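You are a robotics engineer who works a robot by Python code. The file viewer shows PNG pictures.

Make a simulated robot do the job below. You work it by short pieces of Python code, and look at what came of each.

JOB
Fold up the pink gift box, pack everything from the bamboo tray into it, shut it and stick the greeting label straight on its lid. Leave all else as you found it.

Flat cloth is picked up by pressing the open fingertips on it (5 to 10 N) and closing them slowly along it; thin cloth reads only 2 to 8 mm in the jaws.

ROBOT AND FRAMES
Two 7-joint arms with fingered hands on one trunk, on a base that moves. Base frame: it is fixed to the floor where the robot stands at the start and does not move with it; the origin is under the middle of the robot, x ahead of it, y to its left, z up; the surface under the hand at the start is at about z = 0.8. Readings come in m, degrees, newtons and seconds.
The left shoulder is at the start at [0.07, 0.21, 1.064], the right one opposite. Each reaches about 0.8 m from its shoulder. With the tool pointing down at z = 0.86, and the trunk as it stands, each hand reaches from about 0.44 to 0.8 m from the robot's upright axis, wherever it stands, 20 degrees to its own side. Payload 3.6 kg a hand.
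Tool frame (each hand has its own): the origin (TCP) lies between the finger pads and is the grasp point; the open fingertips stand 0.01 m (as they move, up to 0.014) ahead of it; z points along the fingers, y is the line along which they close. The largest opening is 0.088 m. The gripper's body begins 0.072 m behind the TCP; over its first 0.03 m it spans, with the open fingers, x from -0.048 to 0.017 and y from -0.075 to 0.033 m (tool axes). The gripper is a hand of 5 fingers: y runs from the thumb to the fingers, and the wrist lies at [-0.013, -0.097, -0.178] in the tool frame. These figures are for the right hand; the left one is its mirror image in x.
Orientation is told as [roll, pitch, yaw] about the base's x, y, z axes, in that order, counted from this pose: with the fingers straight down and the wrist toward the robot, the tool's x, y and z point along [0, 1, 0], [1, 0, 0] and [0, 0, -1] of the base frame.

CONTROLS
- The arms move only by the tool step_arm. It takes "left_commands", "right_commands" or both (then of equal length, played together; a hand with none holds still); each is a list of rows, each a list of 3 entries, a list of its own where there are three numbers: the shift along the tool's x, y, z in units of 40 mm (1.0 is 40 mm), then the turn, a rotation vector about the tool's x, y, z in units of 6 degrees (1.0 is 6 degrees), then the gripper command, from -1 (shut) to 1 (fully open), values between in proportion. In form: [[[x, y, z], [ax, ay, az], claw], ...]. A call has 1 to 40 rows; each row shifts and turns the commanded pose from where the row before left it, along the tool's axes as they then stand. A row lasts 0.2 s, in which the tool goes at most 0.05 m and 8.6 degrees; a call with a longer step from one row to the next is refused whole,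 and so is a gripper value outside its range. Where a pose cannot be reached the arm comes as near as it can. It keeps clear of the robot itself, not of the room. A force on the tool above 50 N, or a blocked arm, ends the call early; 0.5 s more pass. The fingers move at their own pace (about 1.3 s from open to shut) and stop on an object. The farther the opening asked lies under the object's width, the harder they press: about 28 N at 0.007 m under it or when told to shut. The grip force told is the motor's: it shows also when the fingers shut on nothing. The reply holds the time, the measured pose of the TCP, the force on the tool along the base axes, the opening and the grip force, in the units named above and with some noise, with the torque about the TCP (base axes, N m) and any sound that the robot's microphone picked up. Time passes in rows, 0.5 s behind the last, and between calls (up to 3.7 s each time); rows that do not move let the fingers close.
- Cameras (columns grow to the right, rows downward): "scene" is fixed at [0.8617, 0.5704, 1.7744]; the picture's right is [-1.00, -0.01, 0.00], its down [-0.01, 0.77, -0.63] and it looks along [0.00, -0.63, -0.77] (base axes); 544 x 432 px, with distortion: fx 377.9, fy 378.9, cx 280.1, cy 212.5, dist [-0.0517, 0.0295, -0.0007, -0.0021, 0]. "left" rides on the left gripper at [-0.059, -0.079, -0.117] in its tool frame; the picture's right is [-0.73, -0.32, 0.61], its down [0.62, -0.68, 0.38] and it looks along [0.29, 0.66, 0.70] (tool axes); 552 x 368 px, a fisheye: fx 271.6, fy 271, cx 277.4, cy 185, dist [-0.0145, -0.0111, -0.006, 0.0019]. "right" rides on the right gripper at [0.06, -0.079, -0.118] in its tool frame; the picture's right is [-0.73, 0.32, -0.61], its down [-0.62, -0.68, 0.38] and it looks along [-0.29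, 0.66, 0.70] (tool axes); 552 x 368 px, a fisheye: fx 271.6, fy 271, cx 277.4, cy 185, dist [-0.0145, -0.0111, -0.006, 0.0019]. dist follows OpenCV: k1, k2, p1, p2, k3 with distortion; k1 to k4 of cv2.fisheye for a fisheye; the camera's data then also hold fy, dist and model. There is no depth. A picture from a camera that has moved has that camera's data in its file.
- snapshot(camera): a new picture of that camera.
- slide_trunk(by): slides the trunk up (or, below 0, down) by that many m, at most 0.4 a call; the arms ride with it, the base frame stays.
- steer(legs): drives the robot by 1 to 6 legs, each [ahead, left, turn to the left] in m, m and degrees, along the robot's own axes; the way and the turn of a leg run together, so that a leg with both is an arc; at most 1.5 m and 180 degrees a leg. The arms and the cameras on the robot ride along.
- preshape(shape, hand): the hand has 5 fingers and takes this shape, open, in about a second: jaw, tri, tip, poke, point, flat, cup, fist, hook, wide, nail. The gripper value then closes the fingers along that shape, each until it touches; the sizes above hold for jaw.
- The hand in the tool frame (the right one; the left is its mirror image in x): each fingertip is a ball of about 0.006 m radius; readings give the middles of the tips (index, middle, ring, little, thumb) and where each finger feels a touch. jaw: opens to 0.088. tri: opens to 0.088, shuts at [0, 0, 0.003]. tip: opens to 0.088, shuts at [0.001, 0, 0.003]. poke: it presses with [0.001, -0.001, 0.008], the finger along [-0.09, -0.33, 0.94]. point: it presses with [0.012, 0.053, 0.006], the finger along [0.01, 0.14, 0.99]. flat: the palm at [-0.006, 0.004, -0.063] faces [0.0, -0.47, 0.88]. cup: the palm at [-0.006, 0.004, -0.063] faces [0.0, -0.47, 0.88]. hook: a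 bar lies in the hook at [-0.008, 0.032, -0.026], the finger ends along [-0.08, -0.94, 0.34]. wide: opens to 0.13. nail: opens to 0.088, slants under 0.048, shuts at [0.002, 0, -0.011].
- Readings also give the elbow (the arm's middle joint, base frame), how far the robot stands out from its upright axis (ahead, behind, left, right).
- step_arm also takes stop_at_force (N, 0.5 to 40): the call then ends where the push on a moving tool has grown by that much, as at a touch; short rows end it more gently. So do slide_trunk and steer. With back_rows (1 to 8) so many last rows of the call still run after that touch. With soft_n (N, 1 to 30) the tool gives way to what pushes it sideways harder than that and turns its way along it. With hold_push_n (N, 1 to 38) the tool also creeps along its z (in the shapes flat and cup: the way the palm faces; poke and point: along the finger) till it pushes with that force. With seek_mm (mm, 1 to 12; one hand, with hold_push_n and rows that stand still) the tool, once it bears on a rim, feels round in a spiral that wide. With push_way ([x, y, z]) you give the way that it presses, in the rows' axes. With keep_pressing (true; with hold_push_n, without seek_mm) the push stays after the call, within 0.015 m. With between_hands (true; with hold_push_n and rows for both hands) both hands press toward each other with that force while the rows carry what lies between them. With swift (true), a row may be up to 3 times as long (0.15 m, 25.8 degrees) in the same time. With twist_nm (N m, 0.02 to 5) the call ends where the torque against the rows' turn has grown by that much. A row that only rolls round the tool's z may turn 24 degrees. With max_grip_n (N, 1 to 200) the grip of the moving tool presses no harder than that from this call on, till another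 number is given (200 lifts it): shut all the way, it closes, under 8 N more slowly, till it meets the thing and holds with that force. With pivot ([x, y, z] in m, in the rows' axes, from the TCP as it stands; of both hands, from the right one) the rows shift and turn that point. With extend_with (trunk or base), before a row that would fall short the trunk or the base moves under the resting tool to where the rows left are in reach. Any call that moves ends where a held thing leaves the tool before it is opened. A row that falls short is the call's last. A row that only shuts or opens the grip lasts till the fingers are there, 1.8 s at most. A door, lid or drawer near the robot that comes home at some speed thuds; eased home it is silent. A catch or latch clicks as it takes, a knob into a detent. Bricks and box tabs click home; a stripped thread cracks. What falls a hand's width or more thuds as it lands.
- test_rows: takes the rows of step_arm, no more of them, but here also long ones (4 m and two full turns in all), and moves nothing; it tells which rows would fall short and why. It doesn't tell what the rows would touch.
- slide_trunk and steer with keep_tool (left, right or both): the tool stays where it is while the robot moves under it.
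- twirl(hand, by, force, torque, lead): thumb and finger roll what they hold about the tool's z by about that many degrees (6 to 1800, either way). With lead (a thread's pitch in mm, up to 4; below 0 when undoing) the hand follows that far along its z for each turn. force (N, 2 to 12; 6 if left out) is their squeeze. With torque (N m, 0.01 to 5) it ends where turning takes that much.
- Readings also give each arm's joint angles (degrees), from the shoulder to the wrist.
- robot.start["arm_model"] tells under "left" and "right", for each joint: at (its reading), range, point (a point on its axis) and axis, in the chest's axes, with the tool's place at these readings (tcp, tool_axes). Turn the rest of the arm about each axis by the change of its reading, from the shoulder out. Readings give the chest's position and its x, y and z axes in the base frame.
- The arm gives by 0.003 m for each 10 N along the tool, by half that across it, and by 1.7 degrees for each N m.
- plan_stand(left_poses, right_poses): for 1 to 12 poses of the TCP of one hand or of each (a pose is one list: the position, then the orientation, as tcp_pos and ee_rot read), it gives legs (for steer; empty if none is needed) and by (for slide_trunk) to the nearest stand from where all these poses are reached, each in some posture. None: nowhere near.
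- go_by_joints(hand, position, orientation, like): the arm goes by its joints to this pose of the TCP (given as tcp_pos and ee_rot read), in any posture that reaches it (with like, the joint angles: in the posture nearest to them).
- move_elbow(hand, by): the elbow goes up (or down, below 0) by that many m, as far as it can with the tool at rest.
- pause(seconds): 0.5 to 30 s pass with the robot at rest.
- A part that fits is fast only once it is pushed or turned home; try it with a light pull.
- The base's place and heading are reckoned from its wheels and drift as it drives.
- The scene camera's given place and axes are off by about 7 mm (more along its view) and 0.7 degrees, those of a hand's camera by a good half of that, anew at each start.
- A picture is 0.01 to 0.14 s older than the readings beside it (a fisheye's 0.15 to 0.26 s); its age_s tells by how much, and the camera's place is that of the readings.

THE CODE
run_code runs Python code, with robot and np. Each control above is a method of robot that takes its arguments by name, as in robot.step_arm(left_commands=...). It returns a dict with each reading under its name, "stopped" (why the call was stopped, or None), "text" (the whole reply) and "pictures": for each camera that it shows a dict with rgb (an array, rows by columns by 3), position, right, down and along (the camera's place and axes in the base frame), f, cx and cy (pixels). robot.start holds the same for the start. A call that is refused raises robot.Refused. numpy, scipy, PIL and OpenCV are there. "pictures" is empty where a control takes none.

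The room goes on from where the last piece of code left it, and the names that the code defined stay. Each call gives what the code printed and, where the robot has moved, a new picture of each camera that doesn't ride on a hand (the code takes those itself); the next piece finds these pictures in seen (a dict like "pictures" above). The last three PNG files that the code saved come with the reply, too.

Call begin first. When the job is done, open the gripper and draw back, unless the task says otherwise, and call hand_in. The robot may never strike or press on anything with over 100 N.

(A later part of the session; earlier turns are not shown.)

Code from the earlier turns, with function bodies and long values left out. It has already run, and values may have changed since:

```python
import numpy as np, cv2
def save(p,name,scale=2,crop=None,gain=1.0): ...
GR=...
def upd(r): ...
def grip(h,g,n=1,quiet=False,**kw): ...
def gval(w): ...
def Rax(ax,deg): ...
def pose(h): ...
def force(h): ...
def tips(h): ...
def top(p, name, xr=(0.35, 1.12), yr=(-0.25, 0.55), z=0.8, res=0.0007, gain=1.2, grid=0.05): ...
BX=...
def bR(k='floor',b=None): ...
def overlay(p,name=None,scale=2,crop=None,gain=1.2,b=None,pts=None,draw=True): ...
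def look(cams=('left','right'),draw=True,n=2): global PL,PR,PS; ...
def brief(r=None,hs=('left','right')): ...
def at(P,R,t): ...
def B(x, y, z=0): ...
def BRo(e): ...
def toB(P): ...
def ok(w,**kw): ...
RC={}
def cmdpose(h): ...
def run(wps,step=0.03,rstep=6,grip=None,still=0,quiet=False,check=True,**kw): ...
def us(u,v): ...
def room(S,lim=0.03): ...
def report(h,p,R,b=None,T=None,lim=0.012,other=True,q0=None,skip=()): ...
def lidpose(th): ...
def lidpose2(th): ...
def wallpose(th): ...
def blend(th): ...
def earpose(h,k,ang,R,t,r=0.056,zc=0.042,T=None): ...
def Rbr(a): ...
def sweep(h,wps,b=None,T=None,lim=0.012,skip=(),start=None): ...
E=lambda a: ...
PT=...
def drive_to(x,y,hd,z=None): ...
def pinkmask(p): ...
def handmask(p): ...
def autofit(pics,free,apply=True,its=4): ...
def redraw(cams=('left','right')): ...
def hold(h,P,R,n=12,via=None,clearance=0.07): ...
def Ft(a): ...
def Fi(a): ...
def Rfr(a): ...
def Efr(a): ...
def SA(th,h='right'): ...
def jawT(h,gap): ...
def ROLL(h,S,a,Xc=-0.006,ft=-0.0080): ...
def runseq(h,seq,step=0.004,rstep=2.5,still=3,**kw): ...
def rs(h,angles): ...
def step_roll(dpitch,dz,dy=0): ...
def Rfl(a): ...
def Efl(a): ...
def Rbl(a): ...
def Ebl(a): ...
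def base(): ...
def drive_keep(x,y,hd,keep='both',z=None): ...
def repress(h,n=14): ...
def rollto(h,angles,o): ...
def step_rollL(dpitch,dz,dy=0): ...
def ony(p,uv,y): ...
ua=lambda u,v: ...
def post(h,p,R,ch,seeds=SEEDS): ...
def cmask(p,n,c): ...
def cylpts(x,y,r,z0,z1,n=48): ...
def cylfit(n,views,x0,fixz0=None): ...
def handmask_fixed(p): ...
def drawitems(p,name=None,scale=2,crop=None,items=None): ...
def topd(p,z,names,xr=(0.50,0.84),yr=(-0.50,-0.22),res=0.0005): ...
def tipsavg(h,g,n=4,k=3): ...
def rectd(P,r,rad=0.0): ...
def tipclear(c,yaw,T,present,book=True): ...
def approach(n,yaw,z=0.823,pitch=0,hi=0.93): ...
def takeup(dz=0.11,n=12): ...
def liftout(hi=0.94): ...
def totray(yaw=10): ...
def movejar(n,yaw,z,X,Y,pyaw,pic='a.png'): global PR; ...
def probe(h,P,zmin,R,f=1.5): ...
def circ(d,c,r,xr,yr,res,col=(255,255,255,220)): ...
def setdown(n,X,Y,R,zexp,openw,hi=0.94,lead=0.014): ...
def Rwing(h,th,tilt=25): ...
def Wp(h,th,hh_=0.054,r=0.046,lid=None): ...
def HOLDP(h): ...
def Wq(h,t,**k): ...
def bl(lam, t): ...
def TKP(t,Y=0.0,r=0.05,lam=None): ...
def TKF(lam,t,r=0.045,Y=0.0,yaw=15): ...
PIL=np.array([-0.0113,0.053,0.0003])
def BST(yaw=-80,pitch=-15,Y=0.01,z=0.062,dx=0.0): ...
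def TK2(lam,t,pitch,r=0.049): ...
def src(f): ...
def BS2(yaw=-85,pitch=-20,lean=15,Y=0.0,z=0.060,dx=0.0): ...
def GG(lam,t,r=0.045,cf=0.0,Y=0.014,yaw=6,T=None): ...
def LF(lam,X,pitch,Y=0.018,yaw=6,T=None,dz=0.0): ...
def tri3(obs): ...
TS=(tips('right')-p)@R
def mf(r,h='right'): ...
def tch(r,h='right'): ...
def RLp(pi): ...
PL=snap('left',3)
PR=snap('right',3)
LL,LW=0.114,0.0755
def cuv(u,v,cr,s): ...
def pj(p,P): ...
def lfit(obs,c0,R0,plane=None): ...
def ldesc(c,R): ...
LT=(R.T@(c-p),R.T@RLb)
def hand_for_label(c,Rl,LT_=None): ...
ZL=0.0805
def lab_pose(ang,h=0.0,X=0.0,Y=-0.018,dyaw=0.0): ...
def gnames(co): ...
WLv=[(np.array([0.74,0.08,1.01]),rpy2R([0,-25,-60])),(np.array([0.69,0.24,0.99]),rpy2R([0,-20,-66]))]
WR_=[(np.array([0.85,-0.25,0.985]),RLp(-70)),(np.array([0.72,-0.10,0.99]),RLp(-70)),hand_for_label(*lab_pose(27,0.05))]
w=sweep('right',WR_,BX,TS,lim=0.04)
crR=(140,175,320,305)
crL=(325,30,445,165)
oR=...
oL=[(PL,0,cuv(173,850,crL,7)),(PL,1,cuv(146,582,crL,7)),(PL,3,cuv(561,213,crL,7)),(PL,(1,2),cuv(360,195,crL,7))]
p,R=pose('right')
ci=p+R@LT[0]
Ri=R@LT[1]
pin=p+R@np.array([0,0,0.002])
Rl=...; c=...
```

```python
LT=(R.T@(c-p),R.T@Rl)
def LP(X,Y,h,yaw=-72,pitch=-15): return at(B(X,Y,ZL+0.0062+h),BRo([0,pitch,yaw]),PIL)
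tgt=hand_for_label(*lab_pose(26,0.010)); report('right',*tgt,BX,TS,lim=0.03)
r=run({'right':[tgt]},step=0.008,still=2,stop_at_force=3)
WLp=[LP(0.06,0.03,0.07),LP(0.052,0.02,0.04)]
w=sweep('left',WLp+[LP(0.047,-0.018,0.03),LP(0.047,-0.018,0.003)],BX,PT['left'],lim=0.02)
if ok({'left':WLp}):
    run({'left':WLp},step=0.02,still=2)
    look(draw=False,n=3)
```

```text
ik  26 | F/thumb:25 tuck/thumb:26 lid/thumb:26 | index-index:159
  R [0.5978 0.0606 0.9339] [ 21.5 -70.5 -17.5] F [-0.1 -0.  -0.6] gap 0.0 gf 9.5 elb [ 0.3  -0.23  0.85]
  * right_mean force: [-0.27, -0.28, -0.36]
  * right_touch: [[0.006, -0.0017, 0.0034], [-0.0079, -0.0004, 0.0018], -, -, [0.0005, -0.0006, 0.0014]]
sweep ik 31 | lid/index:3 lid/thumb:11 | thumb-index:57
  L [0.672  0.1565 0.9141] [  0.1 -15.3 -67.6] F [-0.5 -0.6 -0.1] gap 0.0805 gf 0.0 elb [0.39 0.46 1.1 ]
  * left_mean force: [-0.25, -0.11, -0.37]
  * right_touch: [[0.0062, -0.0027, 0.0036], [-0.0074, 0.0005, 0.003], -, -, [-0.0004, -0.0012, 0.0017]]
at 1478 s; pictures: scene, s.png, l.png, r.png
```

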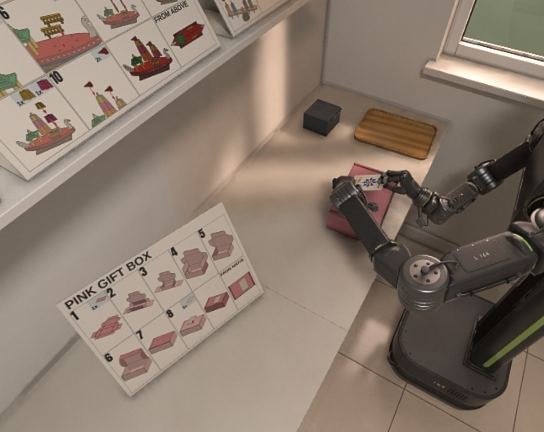

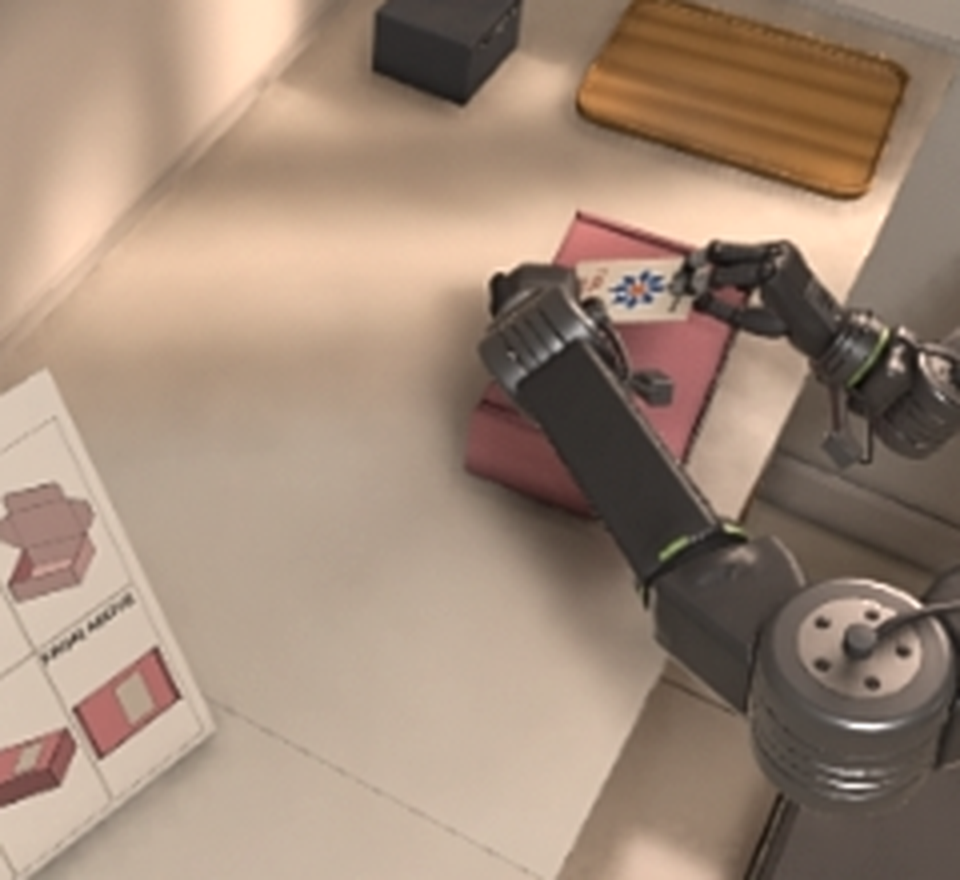

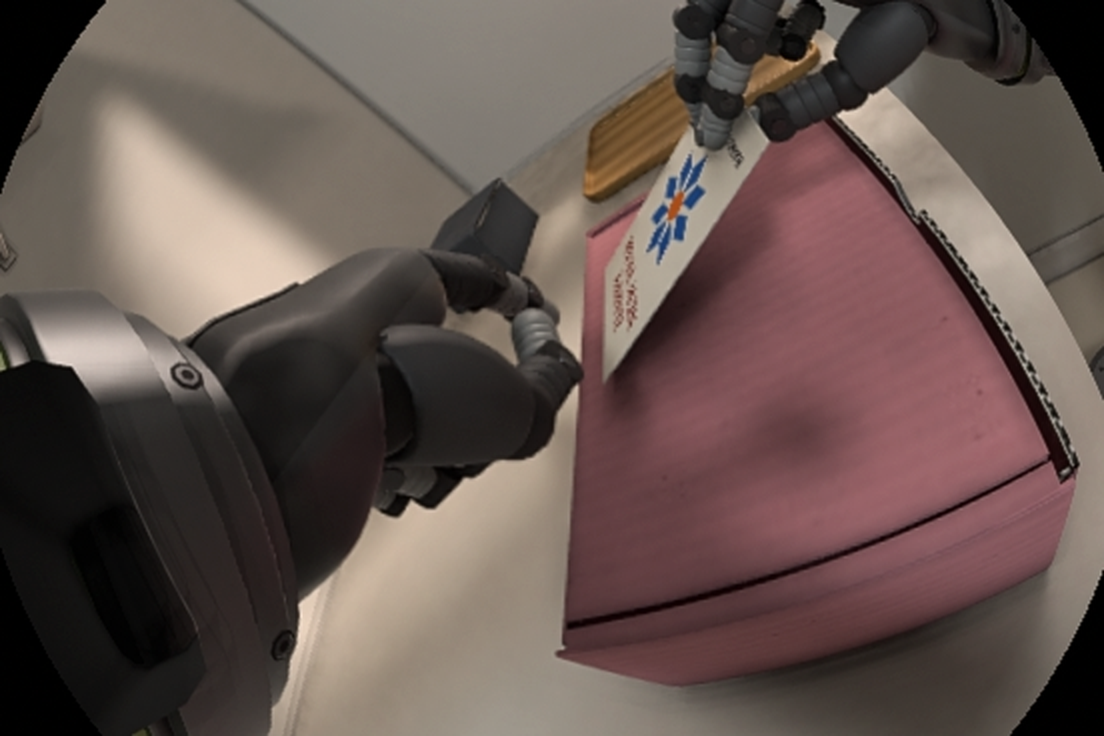

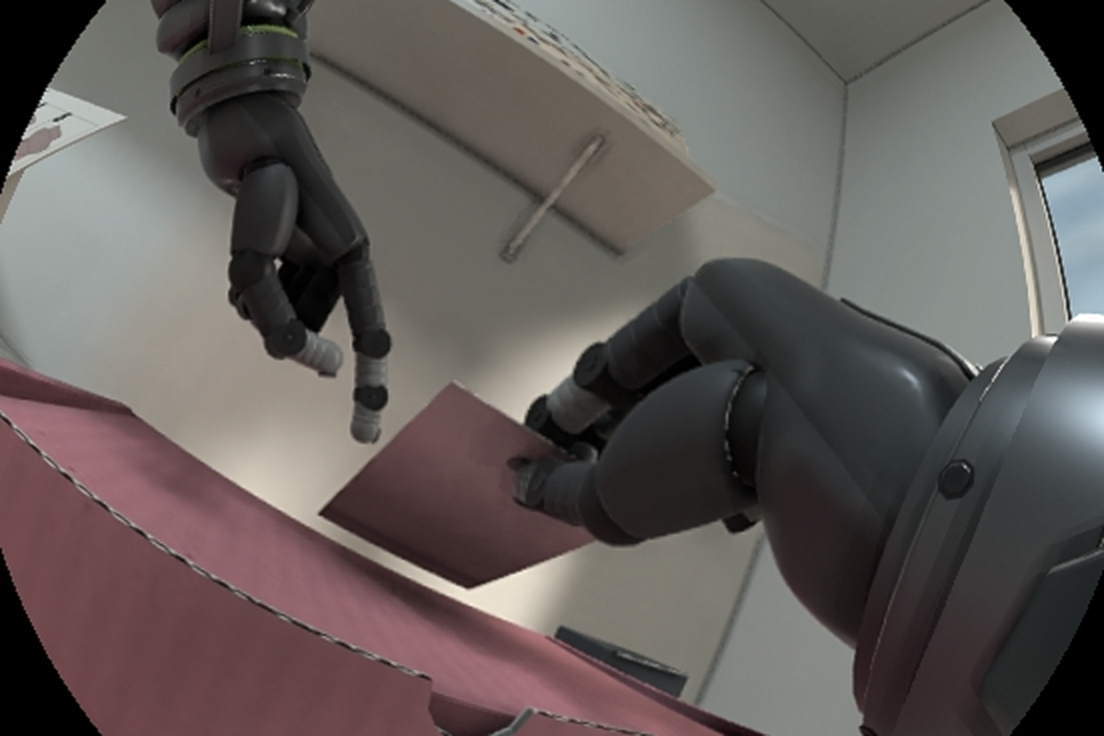

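```python
crL=(280,40,410,205)
save(PL,'b.png',scale=6,crop=crL,gain=1.5)
save(PR,'a.png',scale=6,crop=crR,gain=1.4)
top(PL,'c.png',xr=(0.52,0.74),yr=(-0.07,0.23),z=0.8815,res=0.0003,gain=1.4,grid=0.02)
```

```text
at 1478 s; pictures: b.png, a.png, c.png
```

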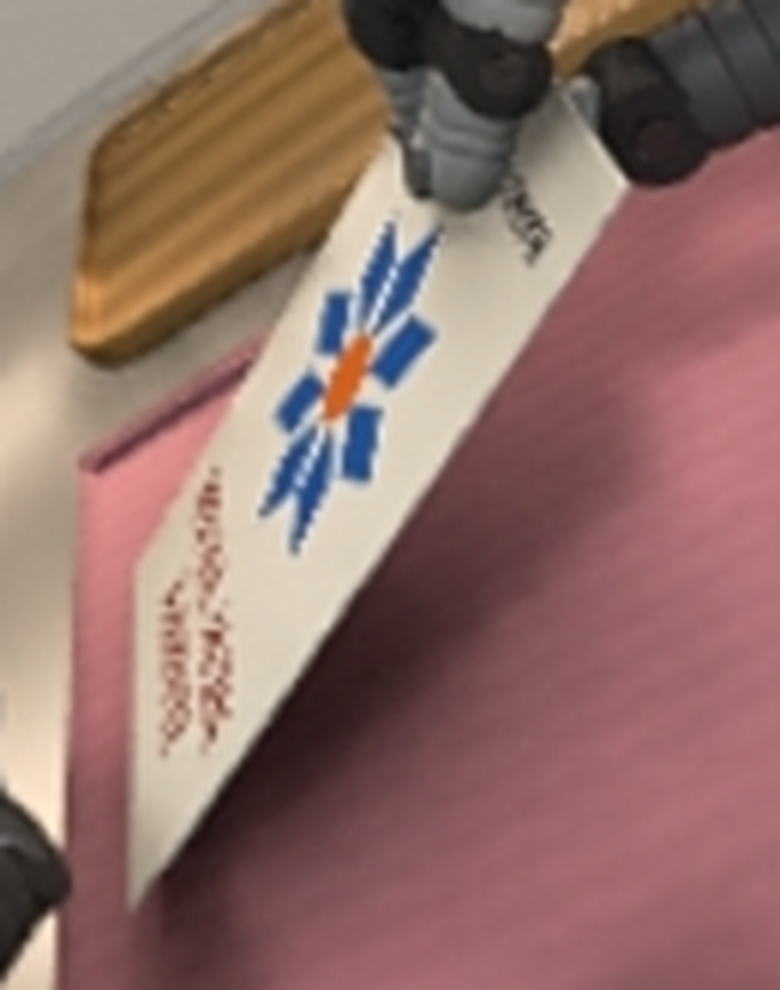

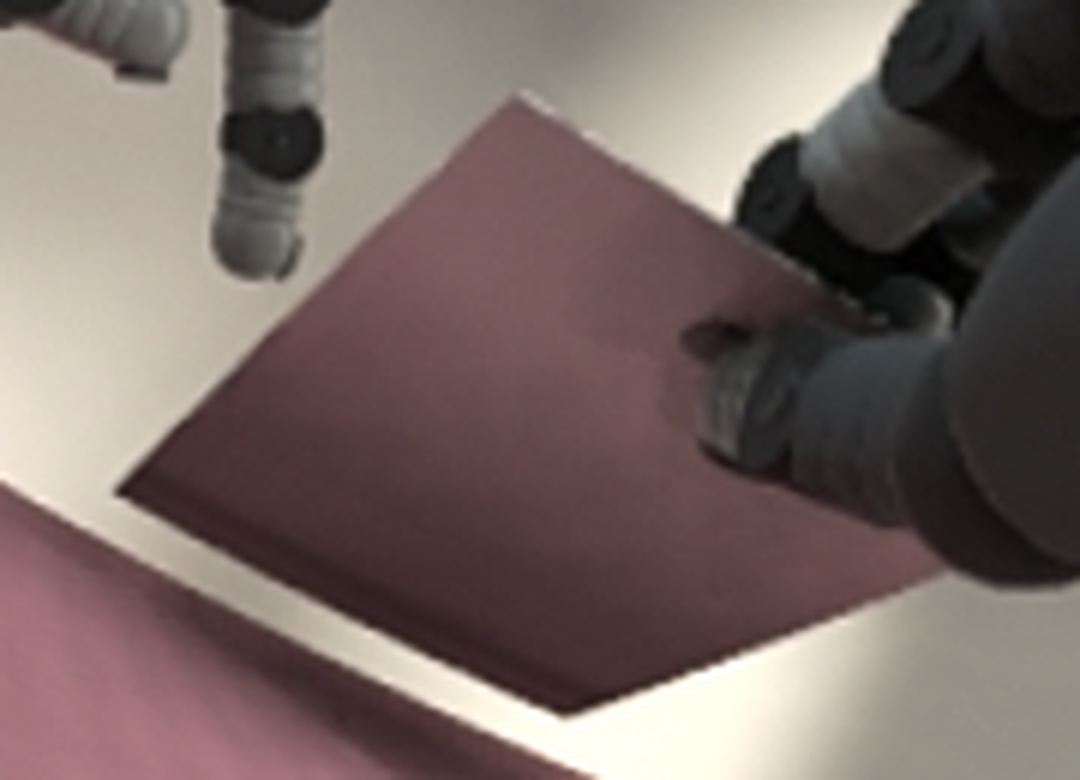

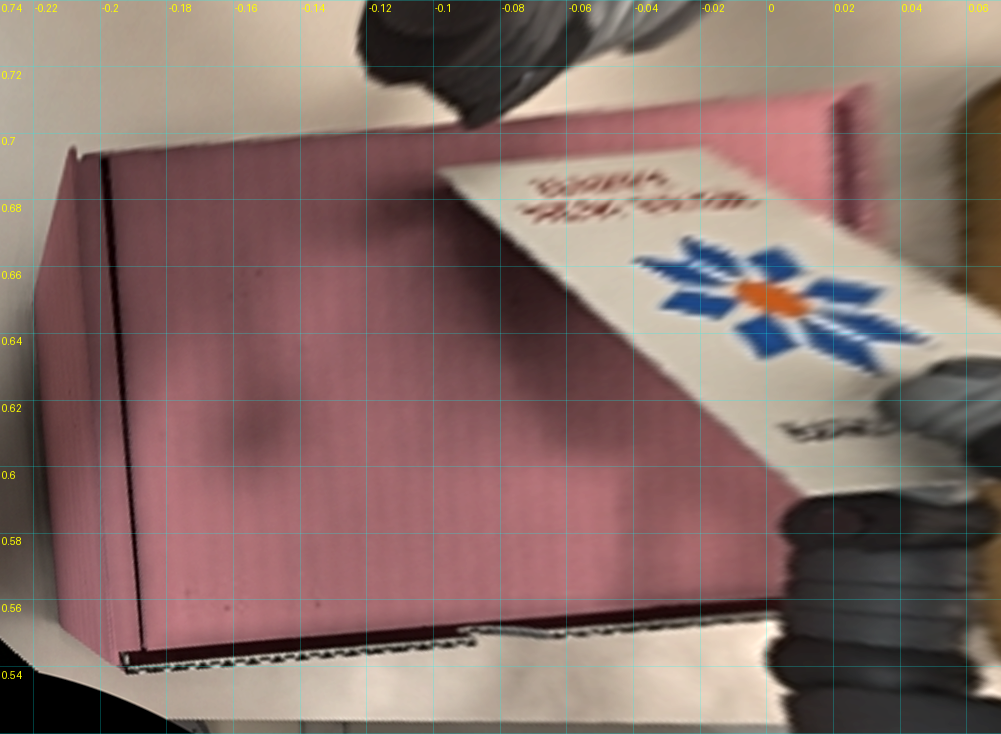

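```python
oR=[(PR,3,cuv(519,89,crR,6)),(PR,0,cuv(110,492,crR,6)),(PR,1,cuv(566,719,crR,6)),(PR,(1,2),cuv(945,574,crR,6)),(PR,(3,2),cuv(730,225,crR,6))]
oL=[(PL,0,cuv(128,917,crL,6)),(PL,1,cuv(134,566,crL,6)),(PL,3,cuv(629,186,crL,6)),(PL,(1,2),cuv(385,143,crL,6)),(PL,(3,2),cuv(565,88,crL,6))]
p,R=pose('right'); ci=p+R@LT[0]; Ri=R@LT[1]; pin=p+R@np.array([0,0,0.002])
for nm,o_,pl_ in [('right',oR,pin),('left',oL,None),('both',oR+oL,pin)]:
    c,Rl,e=lfit(o_,ci,Ri,plane=pl_); print(nm,e); ldesc(c,Rl); print('  pinch',np.round(Rl.T@(pin-c),4),' far',np.round(toB(c+Rl[:,0]*LL/2),4))
```

```text
right [-0.1   0.13 -0.15 -0.07  0.1   0.01 -0.14  0.15 -0.32]
centre [0.6362 0.065  0.9163] yaw(long) 4.42 yaw(short) 4.60 down 25.8 roll -0.4
  pinch [-0.0404 -0.0013 -0.0006]  far [ 0.0552 -0.0159  0.0914]
left [-0.18 -0.24  0.31  0.37  0.07  0.16  0.39 -0.16]
centre [0.6364 0.0648 0.9127] yaw(long) 3.26 yaw(short) 3.57 down 26.7 roll -0.6
  pinch [-0.0421 -0.0019  0.0018]  far [ 0.055  -0.017   0.0872]
both [-2.65  0.19 -1.43  1.42 -0.79  1.8  -0.69 -1.22 -1.72 -1.06 -1.21 -0.18 -0.21 -3.68  2.05 -1.38  0.13]
centre [0.6358 0.0657 0.915 ] yaw(long) 4.06 yaw(short) 4.18 down 26.3 roll -0.2
  pinch [-0.0406 -0.0023  0.0003]  far [ 0.0546 -0.0155  0.0897]
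at 1478 s; pictures: none, as the robot has not moved
```

```python
ex=bR()[:,0]; ey=bR()[:,1]
p,R=cmdpose('right'); R=Rax([0,0,1],0.2)@R
p1=p+ex*0.002-ey*0.002+[0,0,-0.004]
p2=p1+[0,0,-0.005]
p3=p2-ex*0.003+[0,0,-0.007]
report('right',p3,R,BX,TS,lim=0.03)
r=run({'right':[(p1,R),(p2,R),(p3,R)]},step=0.0015,still=4,stop_at_force=2.5)
look(draw=False,n=3)
top(PL,'c.png',xr=(0.52,0.74),yr=(-0.07,0.23),z=0.8815,res=0.0003,gain=1.4,grid=0.02)
```

```text
ik  26 | F/thumb:9 tuck/thumb:11 lid/thumb:11 | index-index:77
  R [0.5978 0.0566 0.9178] [ 21.6 -70.5 -17.6] F [0.2 0.5 0.6] gap 0.0 gf 10.1 elb [ 0.29 -0.23  0.84]
  * right_mean force: [-0.02, 0.01, -0.17]
  * right_touch: [[0.0066, -0.0021, 0.0033], [-0.0083, 0.0003, 0.0028], -, -, [0.0002, -0.0005, 0.0019]]
at 1482 s; pictures: scene, l.png, r.png, c.png
```

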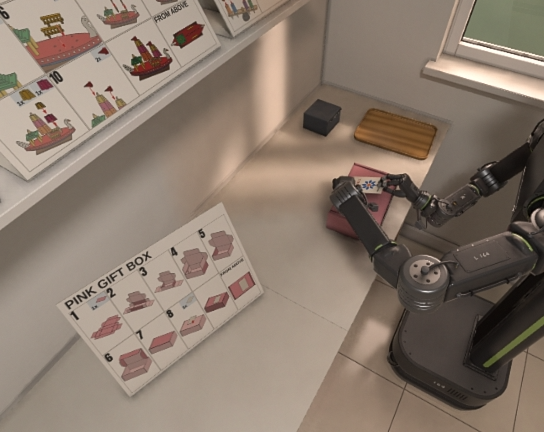

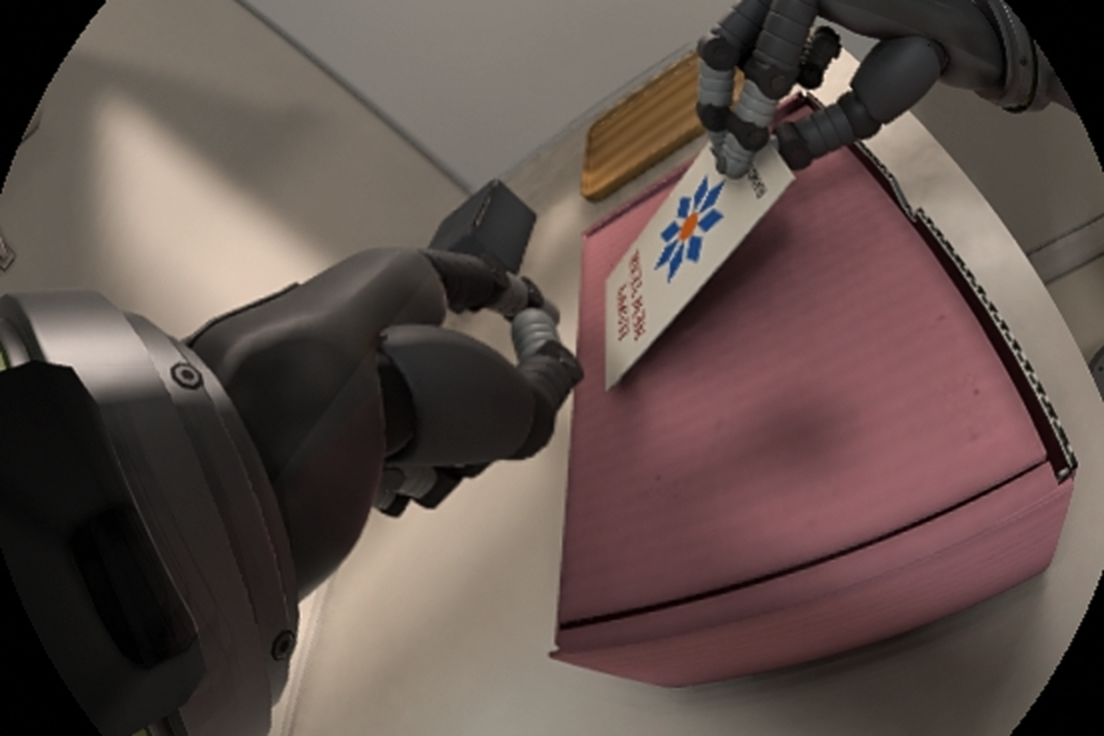

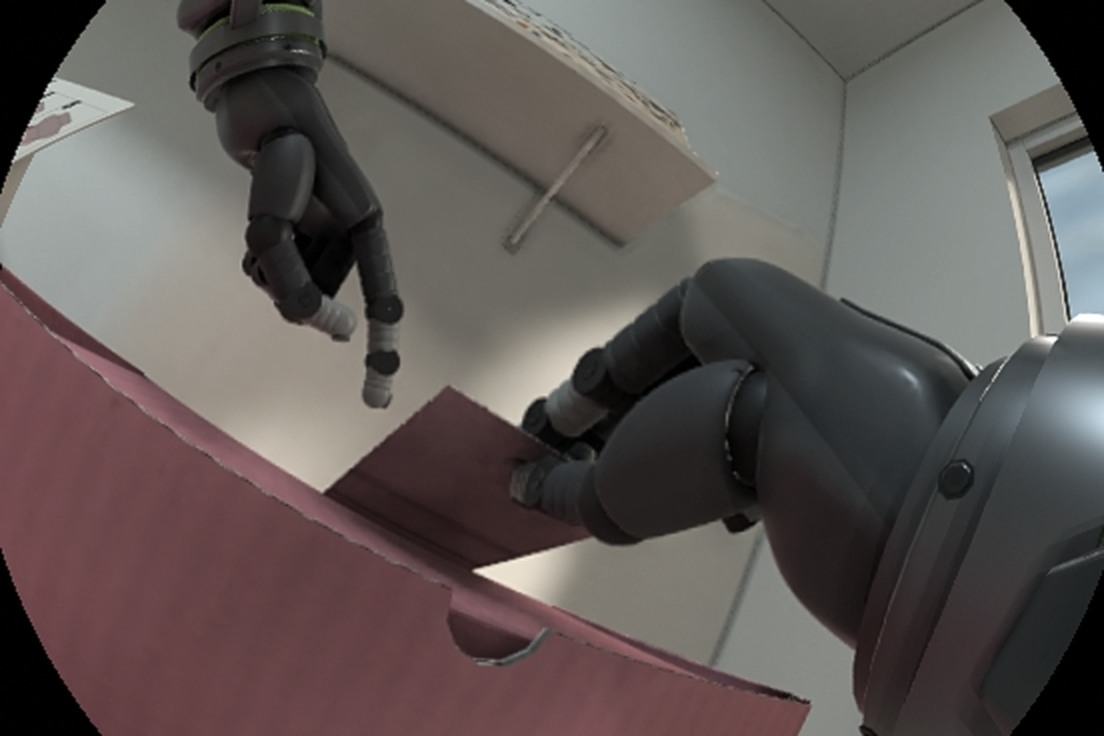

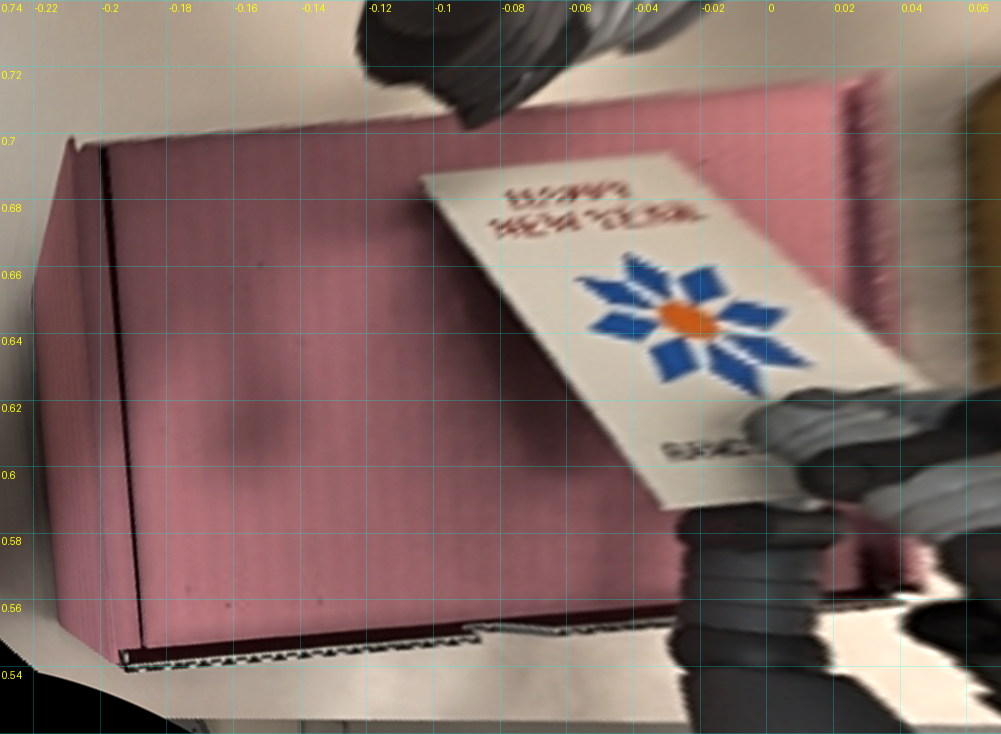

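```python
q=toB(np.array([0.6805,0.0655,0.88])); print(q)
run({'left':[LP(q[0],q[1],0.035),LP(q[0],q[1],0.013)]},step=0.012,still=2,quiet=True)
r=run({'left':[LP(q[0],q[1],-0.003)]},step=0.001,still=3,stop_at_force=2.0)
print(np.round(toB(tips('left')[0]),4),force('left'),force('right'))
look(draw=False,n=3)
```

```text
[ 0.0481 -0.0188  0.08  ]
  L [0.671  0.1172 0.8778] [ -0.1 -15.  -67.6] F [0.4 0.8 1.1] gap 0.0001 gf 0.1 elb [0.41 0.44 1.08]
  * left_touch: [[-0.0126, 0.0513, 0.0037], -, -, -, -]
  * right_touch: [[0.0065, -0.0023, 0.0027], [-0.0081, -0.0002, 0.0036], -, -, [0.0, -0.0006, 0.0022]]
  STOPPED: stopped in row 15 (left hand): the force on the tool changed by as much as was asked; the commanded pose now lies on the row's line, as far along as t
[ 0.0478 -0.0189  0.0919] [0.3562 0.783  1.1   ] [-0.7294 -0.5366 -0.5   ]
at 1487 s; pictures: scene, s.png, l.png, r.png
```

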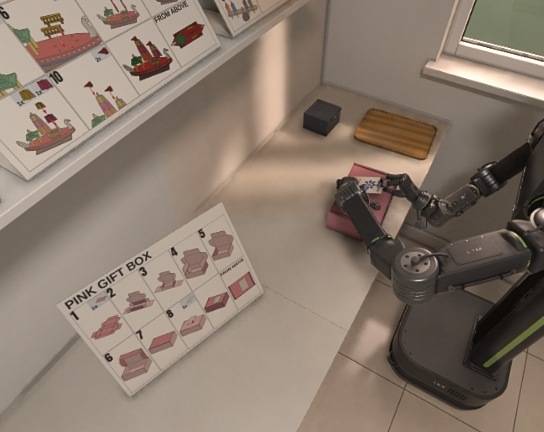

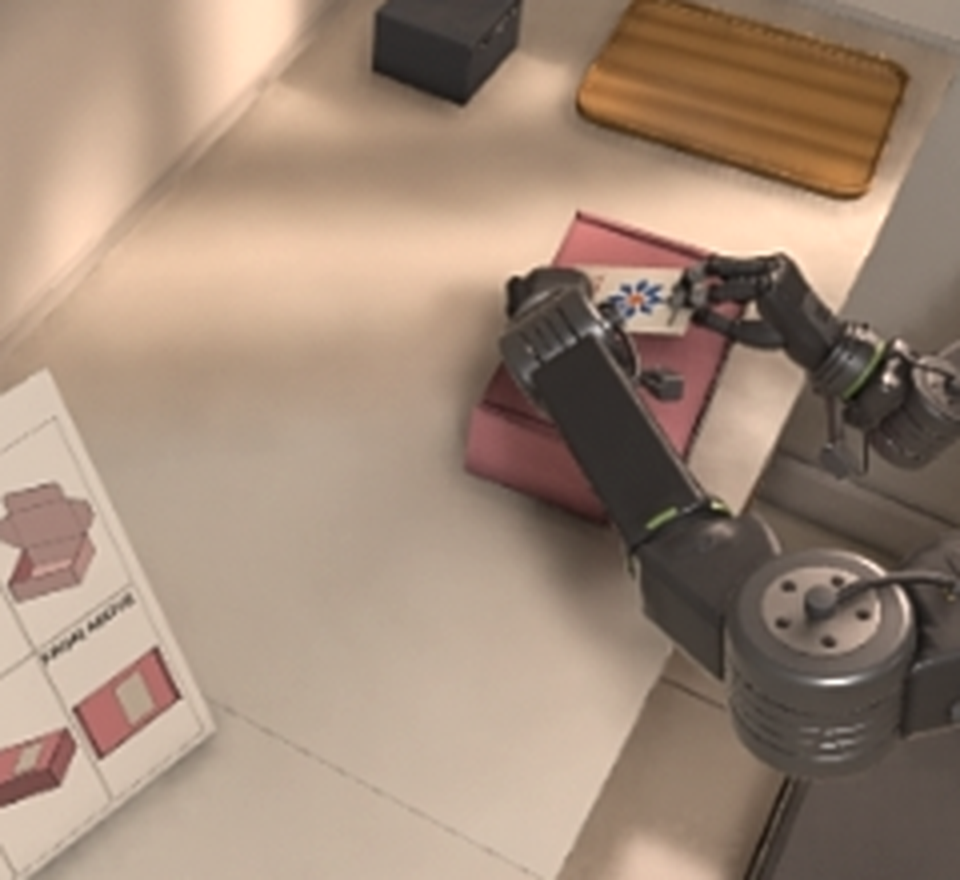

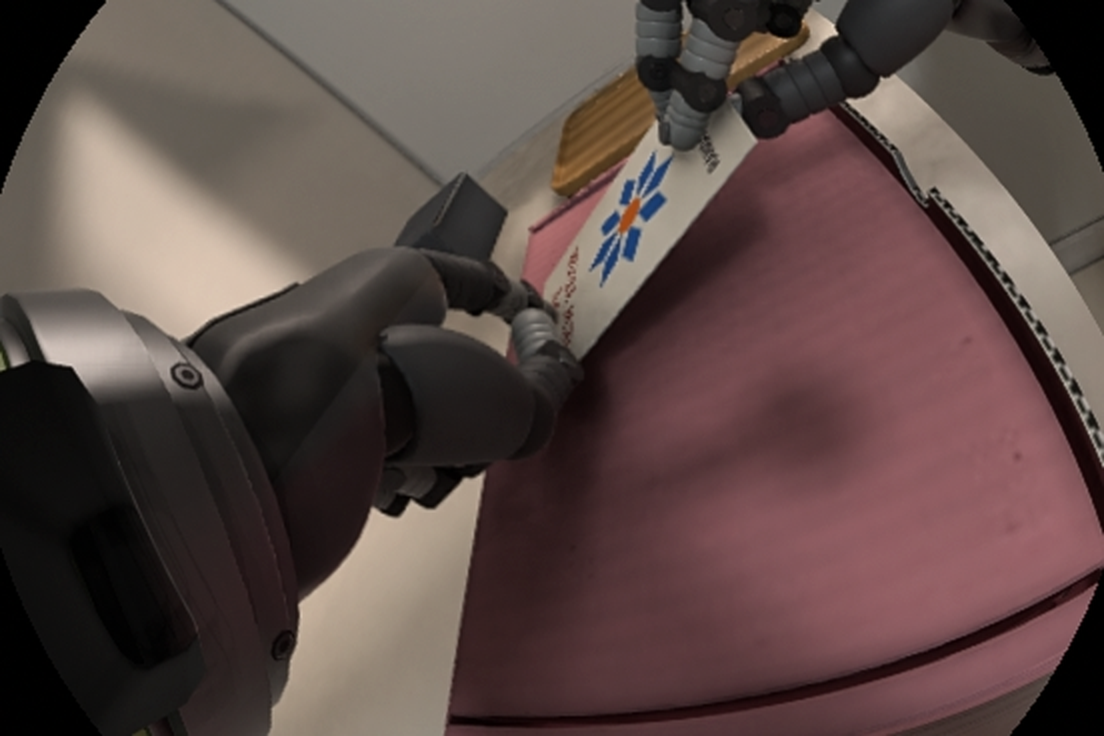

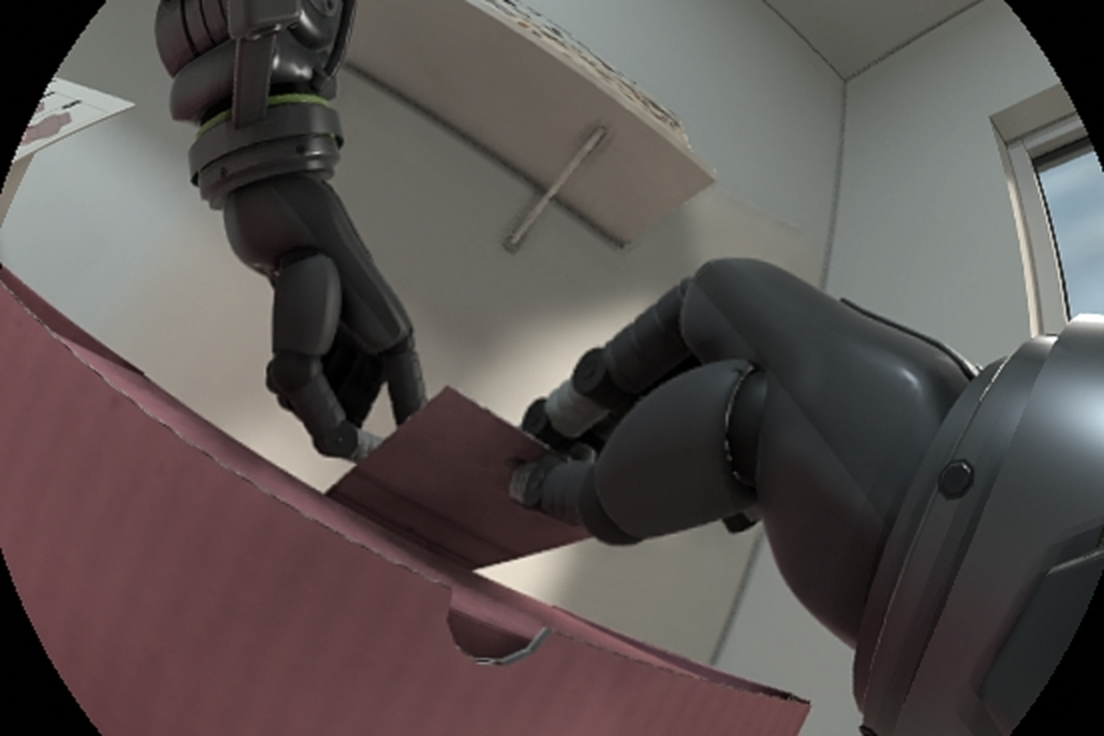

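```python
pL,RLh=pose('left'); way=[float(v) for v in RLh.T@np.array([0,0,-1.])]
r=upd(robot.step_arm(left_commands=[[[0,0,0],[0,0,0],float(GR['left'])]]*6,hold_push_n=3,keep_pressing=True,push_way=way)); brief(r,['left']); RC.pop('left',None)
print(np.round(toB(tips('left')[0]),4))
r=grip('right',gval(0.010),n=4)
p,R=pose('right'); T10=(tips('right')-p)@R
for dx,dz in [(0,0),(-0.01,-0.001),(-0.02,-0.004),(-0.03,-0.006),(-0.05,-0.004)]:
    print(dx,dz,end=' '); report('right',p+ex*dx+[0,0,dz],R,BX,T10,lim=0.03)
look(draw=False,n=2)
```

```text
L [0.6709 0.1172 0.876 ] [ -0.1 -15.1 -67.6] F [ 0.8 -0.4  2.6] gap 0.0001 gf 0.0 elb [0.41 0.44 1.08]
  * left_mean force: [0.55, -0.3, 1.98]
  * left_touch: [[-0.0122, 0.0515, 0.0033], -, -, -, -]
  * right_touch: [[0.0061, -0.0013, 0.0028], [-0.0084, 0.0002, 0.0034], -, -, [0.0001, -0.0006, 0.0018]]
[ 0.0482 -0.0187  0.0901]
  R [0.5977 0.0563 0.9178] [ 21.6 -70.5 -17.6] F [0.3 1.  0.4] gap 0.0107 gf 0.2 elb [ 0.29 -0.23  0.84]
  * left_touch: [[-0.0131, 0.0503, 0.0029], -, -, -, -]
  * right_mean force: [-0.24, 0.06, -0.22]
0 0 ik  26 | F/thumb:6 lid/thumb:7 tuck/thumb:8 | index-thumb:60
-0.01 -0.001 ik  26 | lid/thumb:6 tuck/thumb:6 F/thumb:7 | index-thumb:69
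-0.02 -0.004 ik  26 | lid/thumb:3 tuck/thumb:3 F/thumb:3 | index-thumb:77
-0.03 -0.006 ik  26 | F/thumb:1 lid/thumb:5 tuck/thumb:5 | index-thumb:86
-0.05 -0.004 ik  25 | F/thumb:13 tuck/thumb:17 lid/thumb:17 | index-thumb:105
at 1491 s; pictures: scene, s.png, l.png, r.png
```

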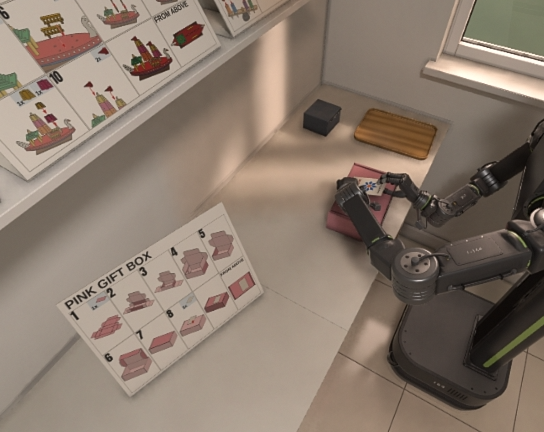

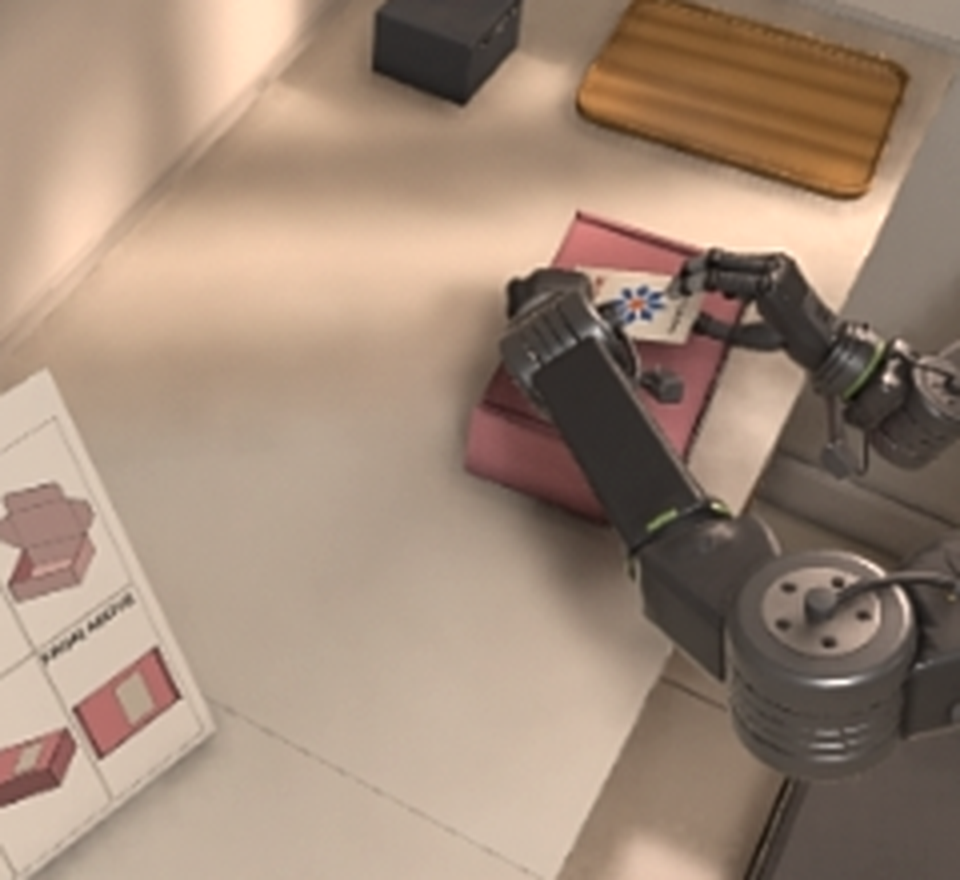

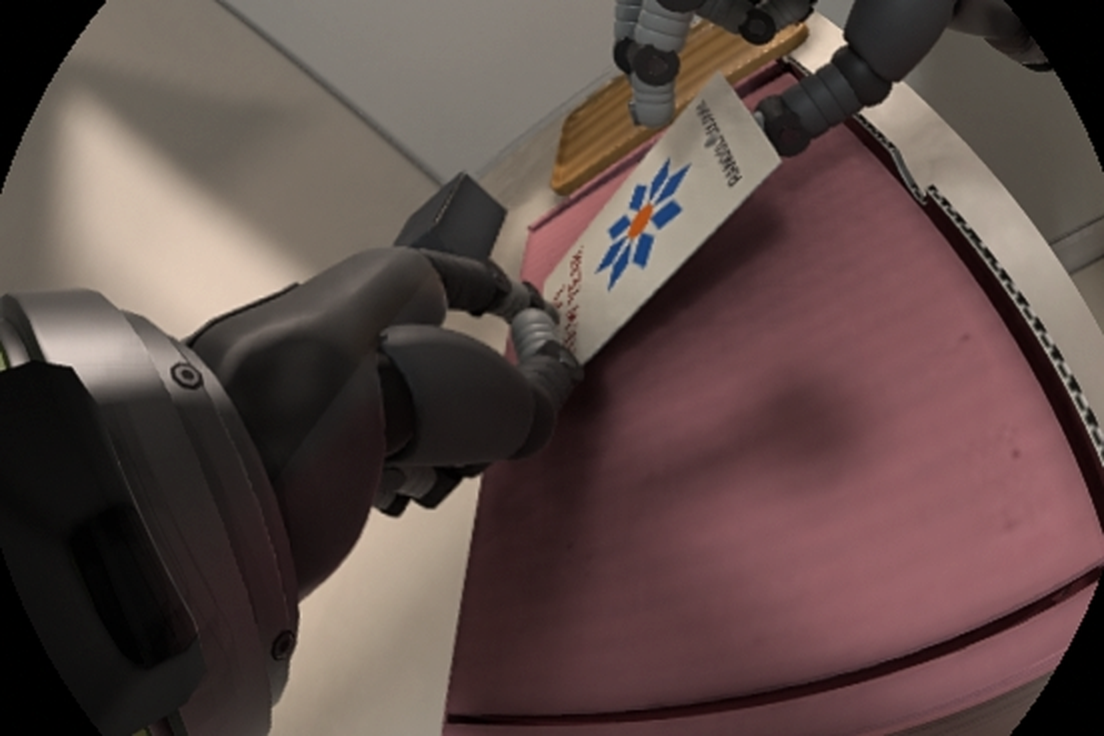

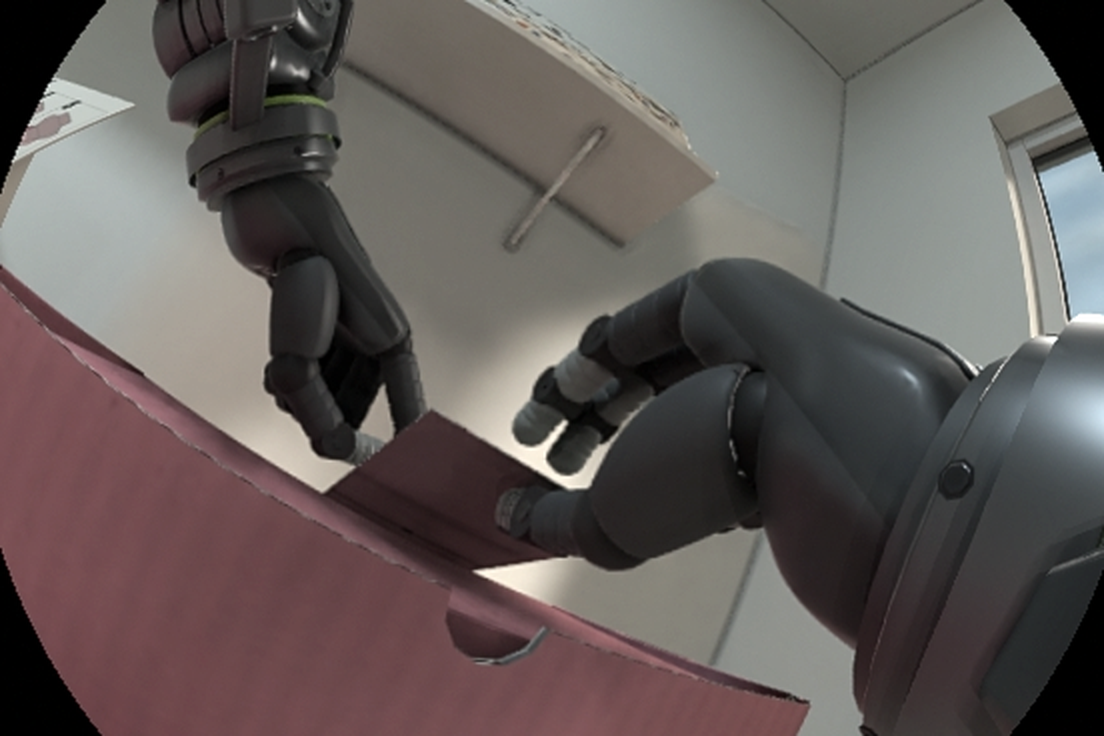

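```python
p,R=cmdpose('right')
r=run({'right':[(p+ex*dx+[0,0,dz],R) for dx,dz in [(-0.01,-0.001),(-0.02,-0.002),(-0.03,-0.002),(-0.045,0.0)]]},step=0.002,still=3,stop_at_force=3)
print(np.round(toB(tips('left')[0]),4),force('left'))
look(draw=False,n=3)
top(PL,'c.png',xr=(0.52,0.74),yr=(-0.07,0.23),z=0.8815,res=0.0003,gain=1.4,grid=0.02)
```

```text
R [0.5517 0.0543 0.9174] [ 21.6 -70.5 -17.6] F [-0.3  0.5  0.4] gap 0.0113 gf 0.0 elb [ 0.25 -0.23  0.84]
  * left_touch: [[-0.0116, 0.0522, 0.0038], -, -, -, -]
  * right_mean force: [-0.24, -0.27, 0.15]
[ 0.0473 -0.018   0.084 ] [0.3794 1.1428 2.8   ]
at 1496 s; pictures: scene, l.png, r.png, c.png
```

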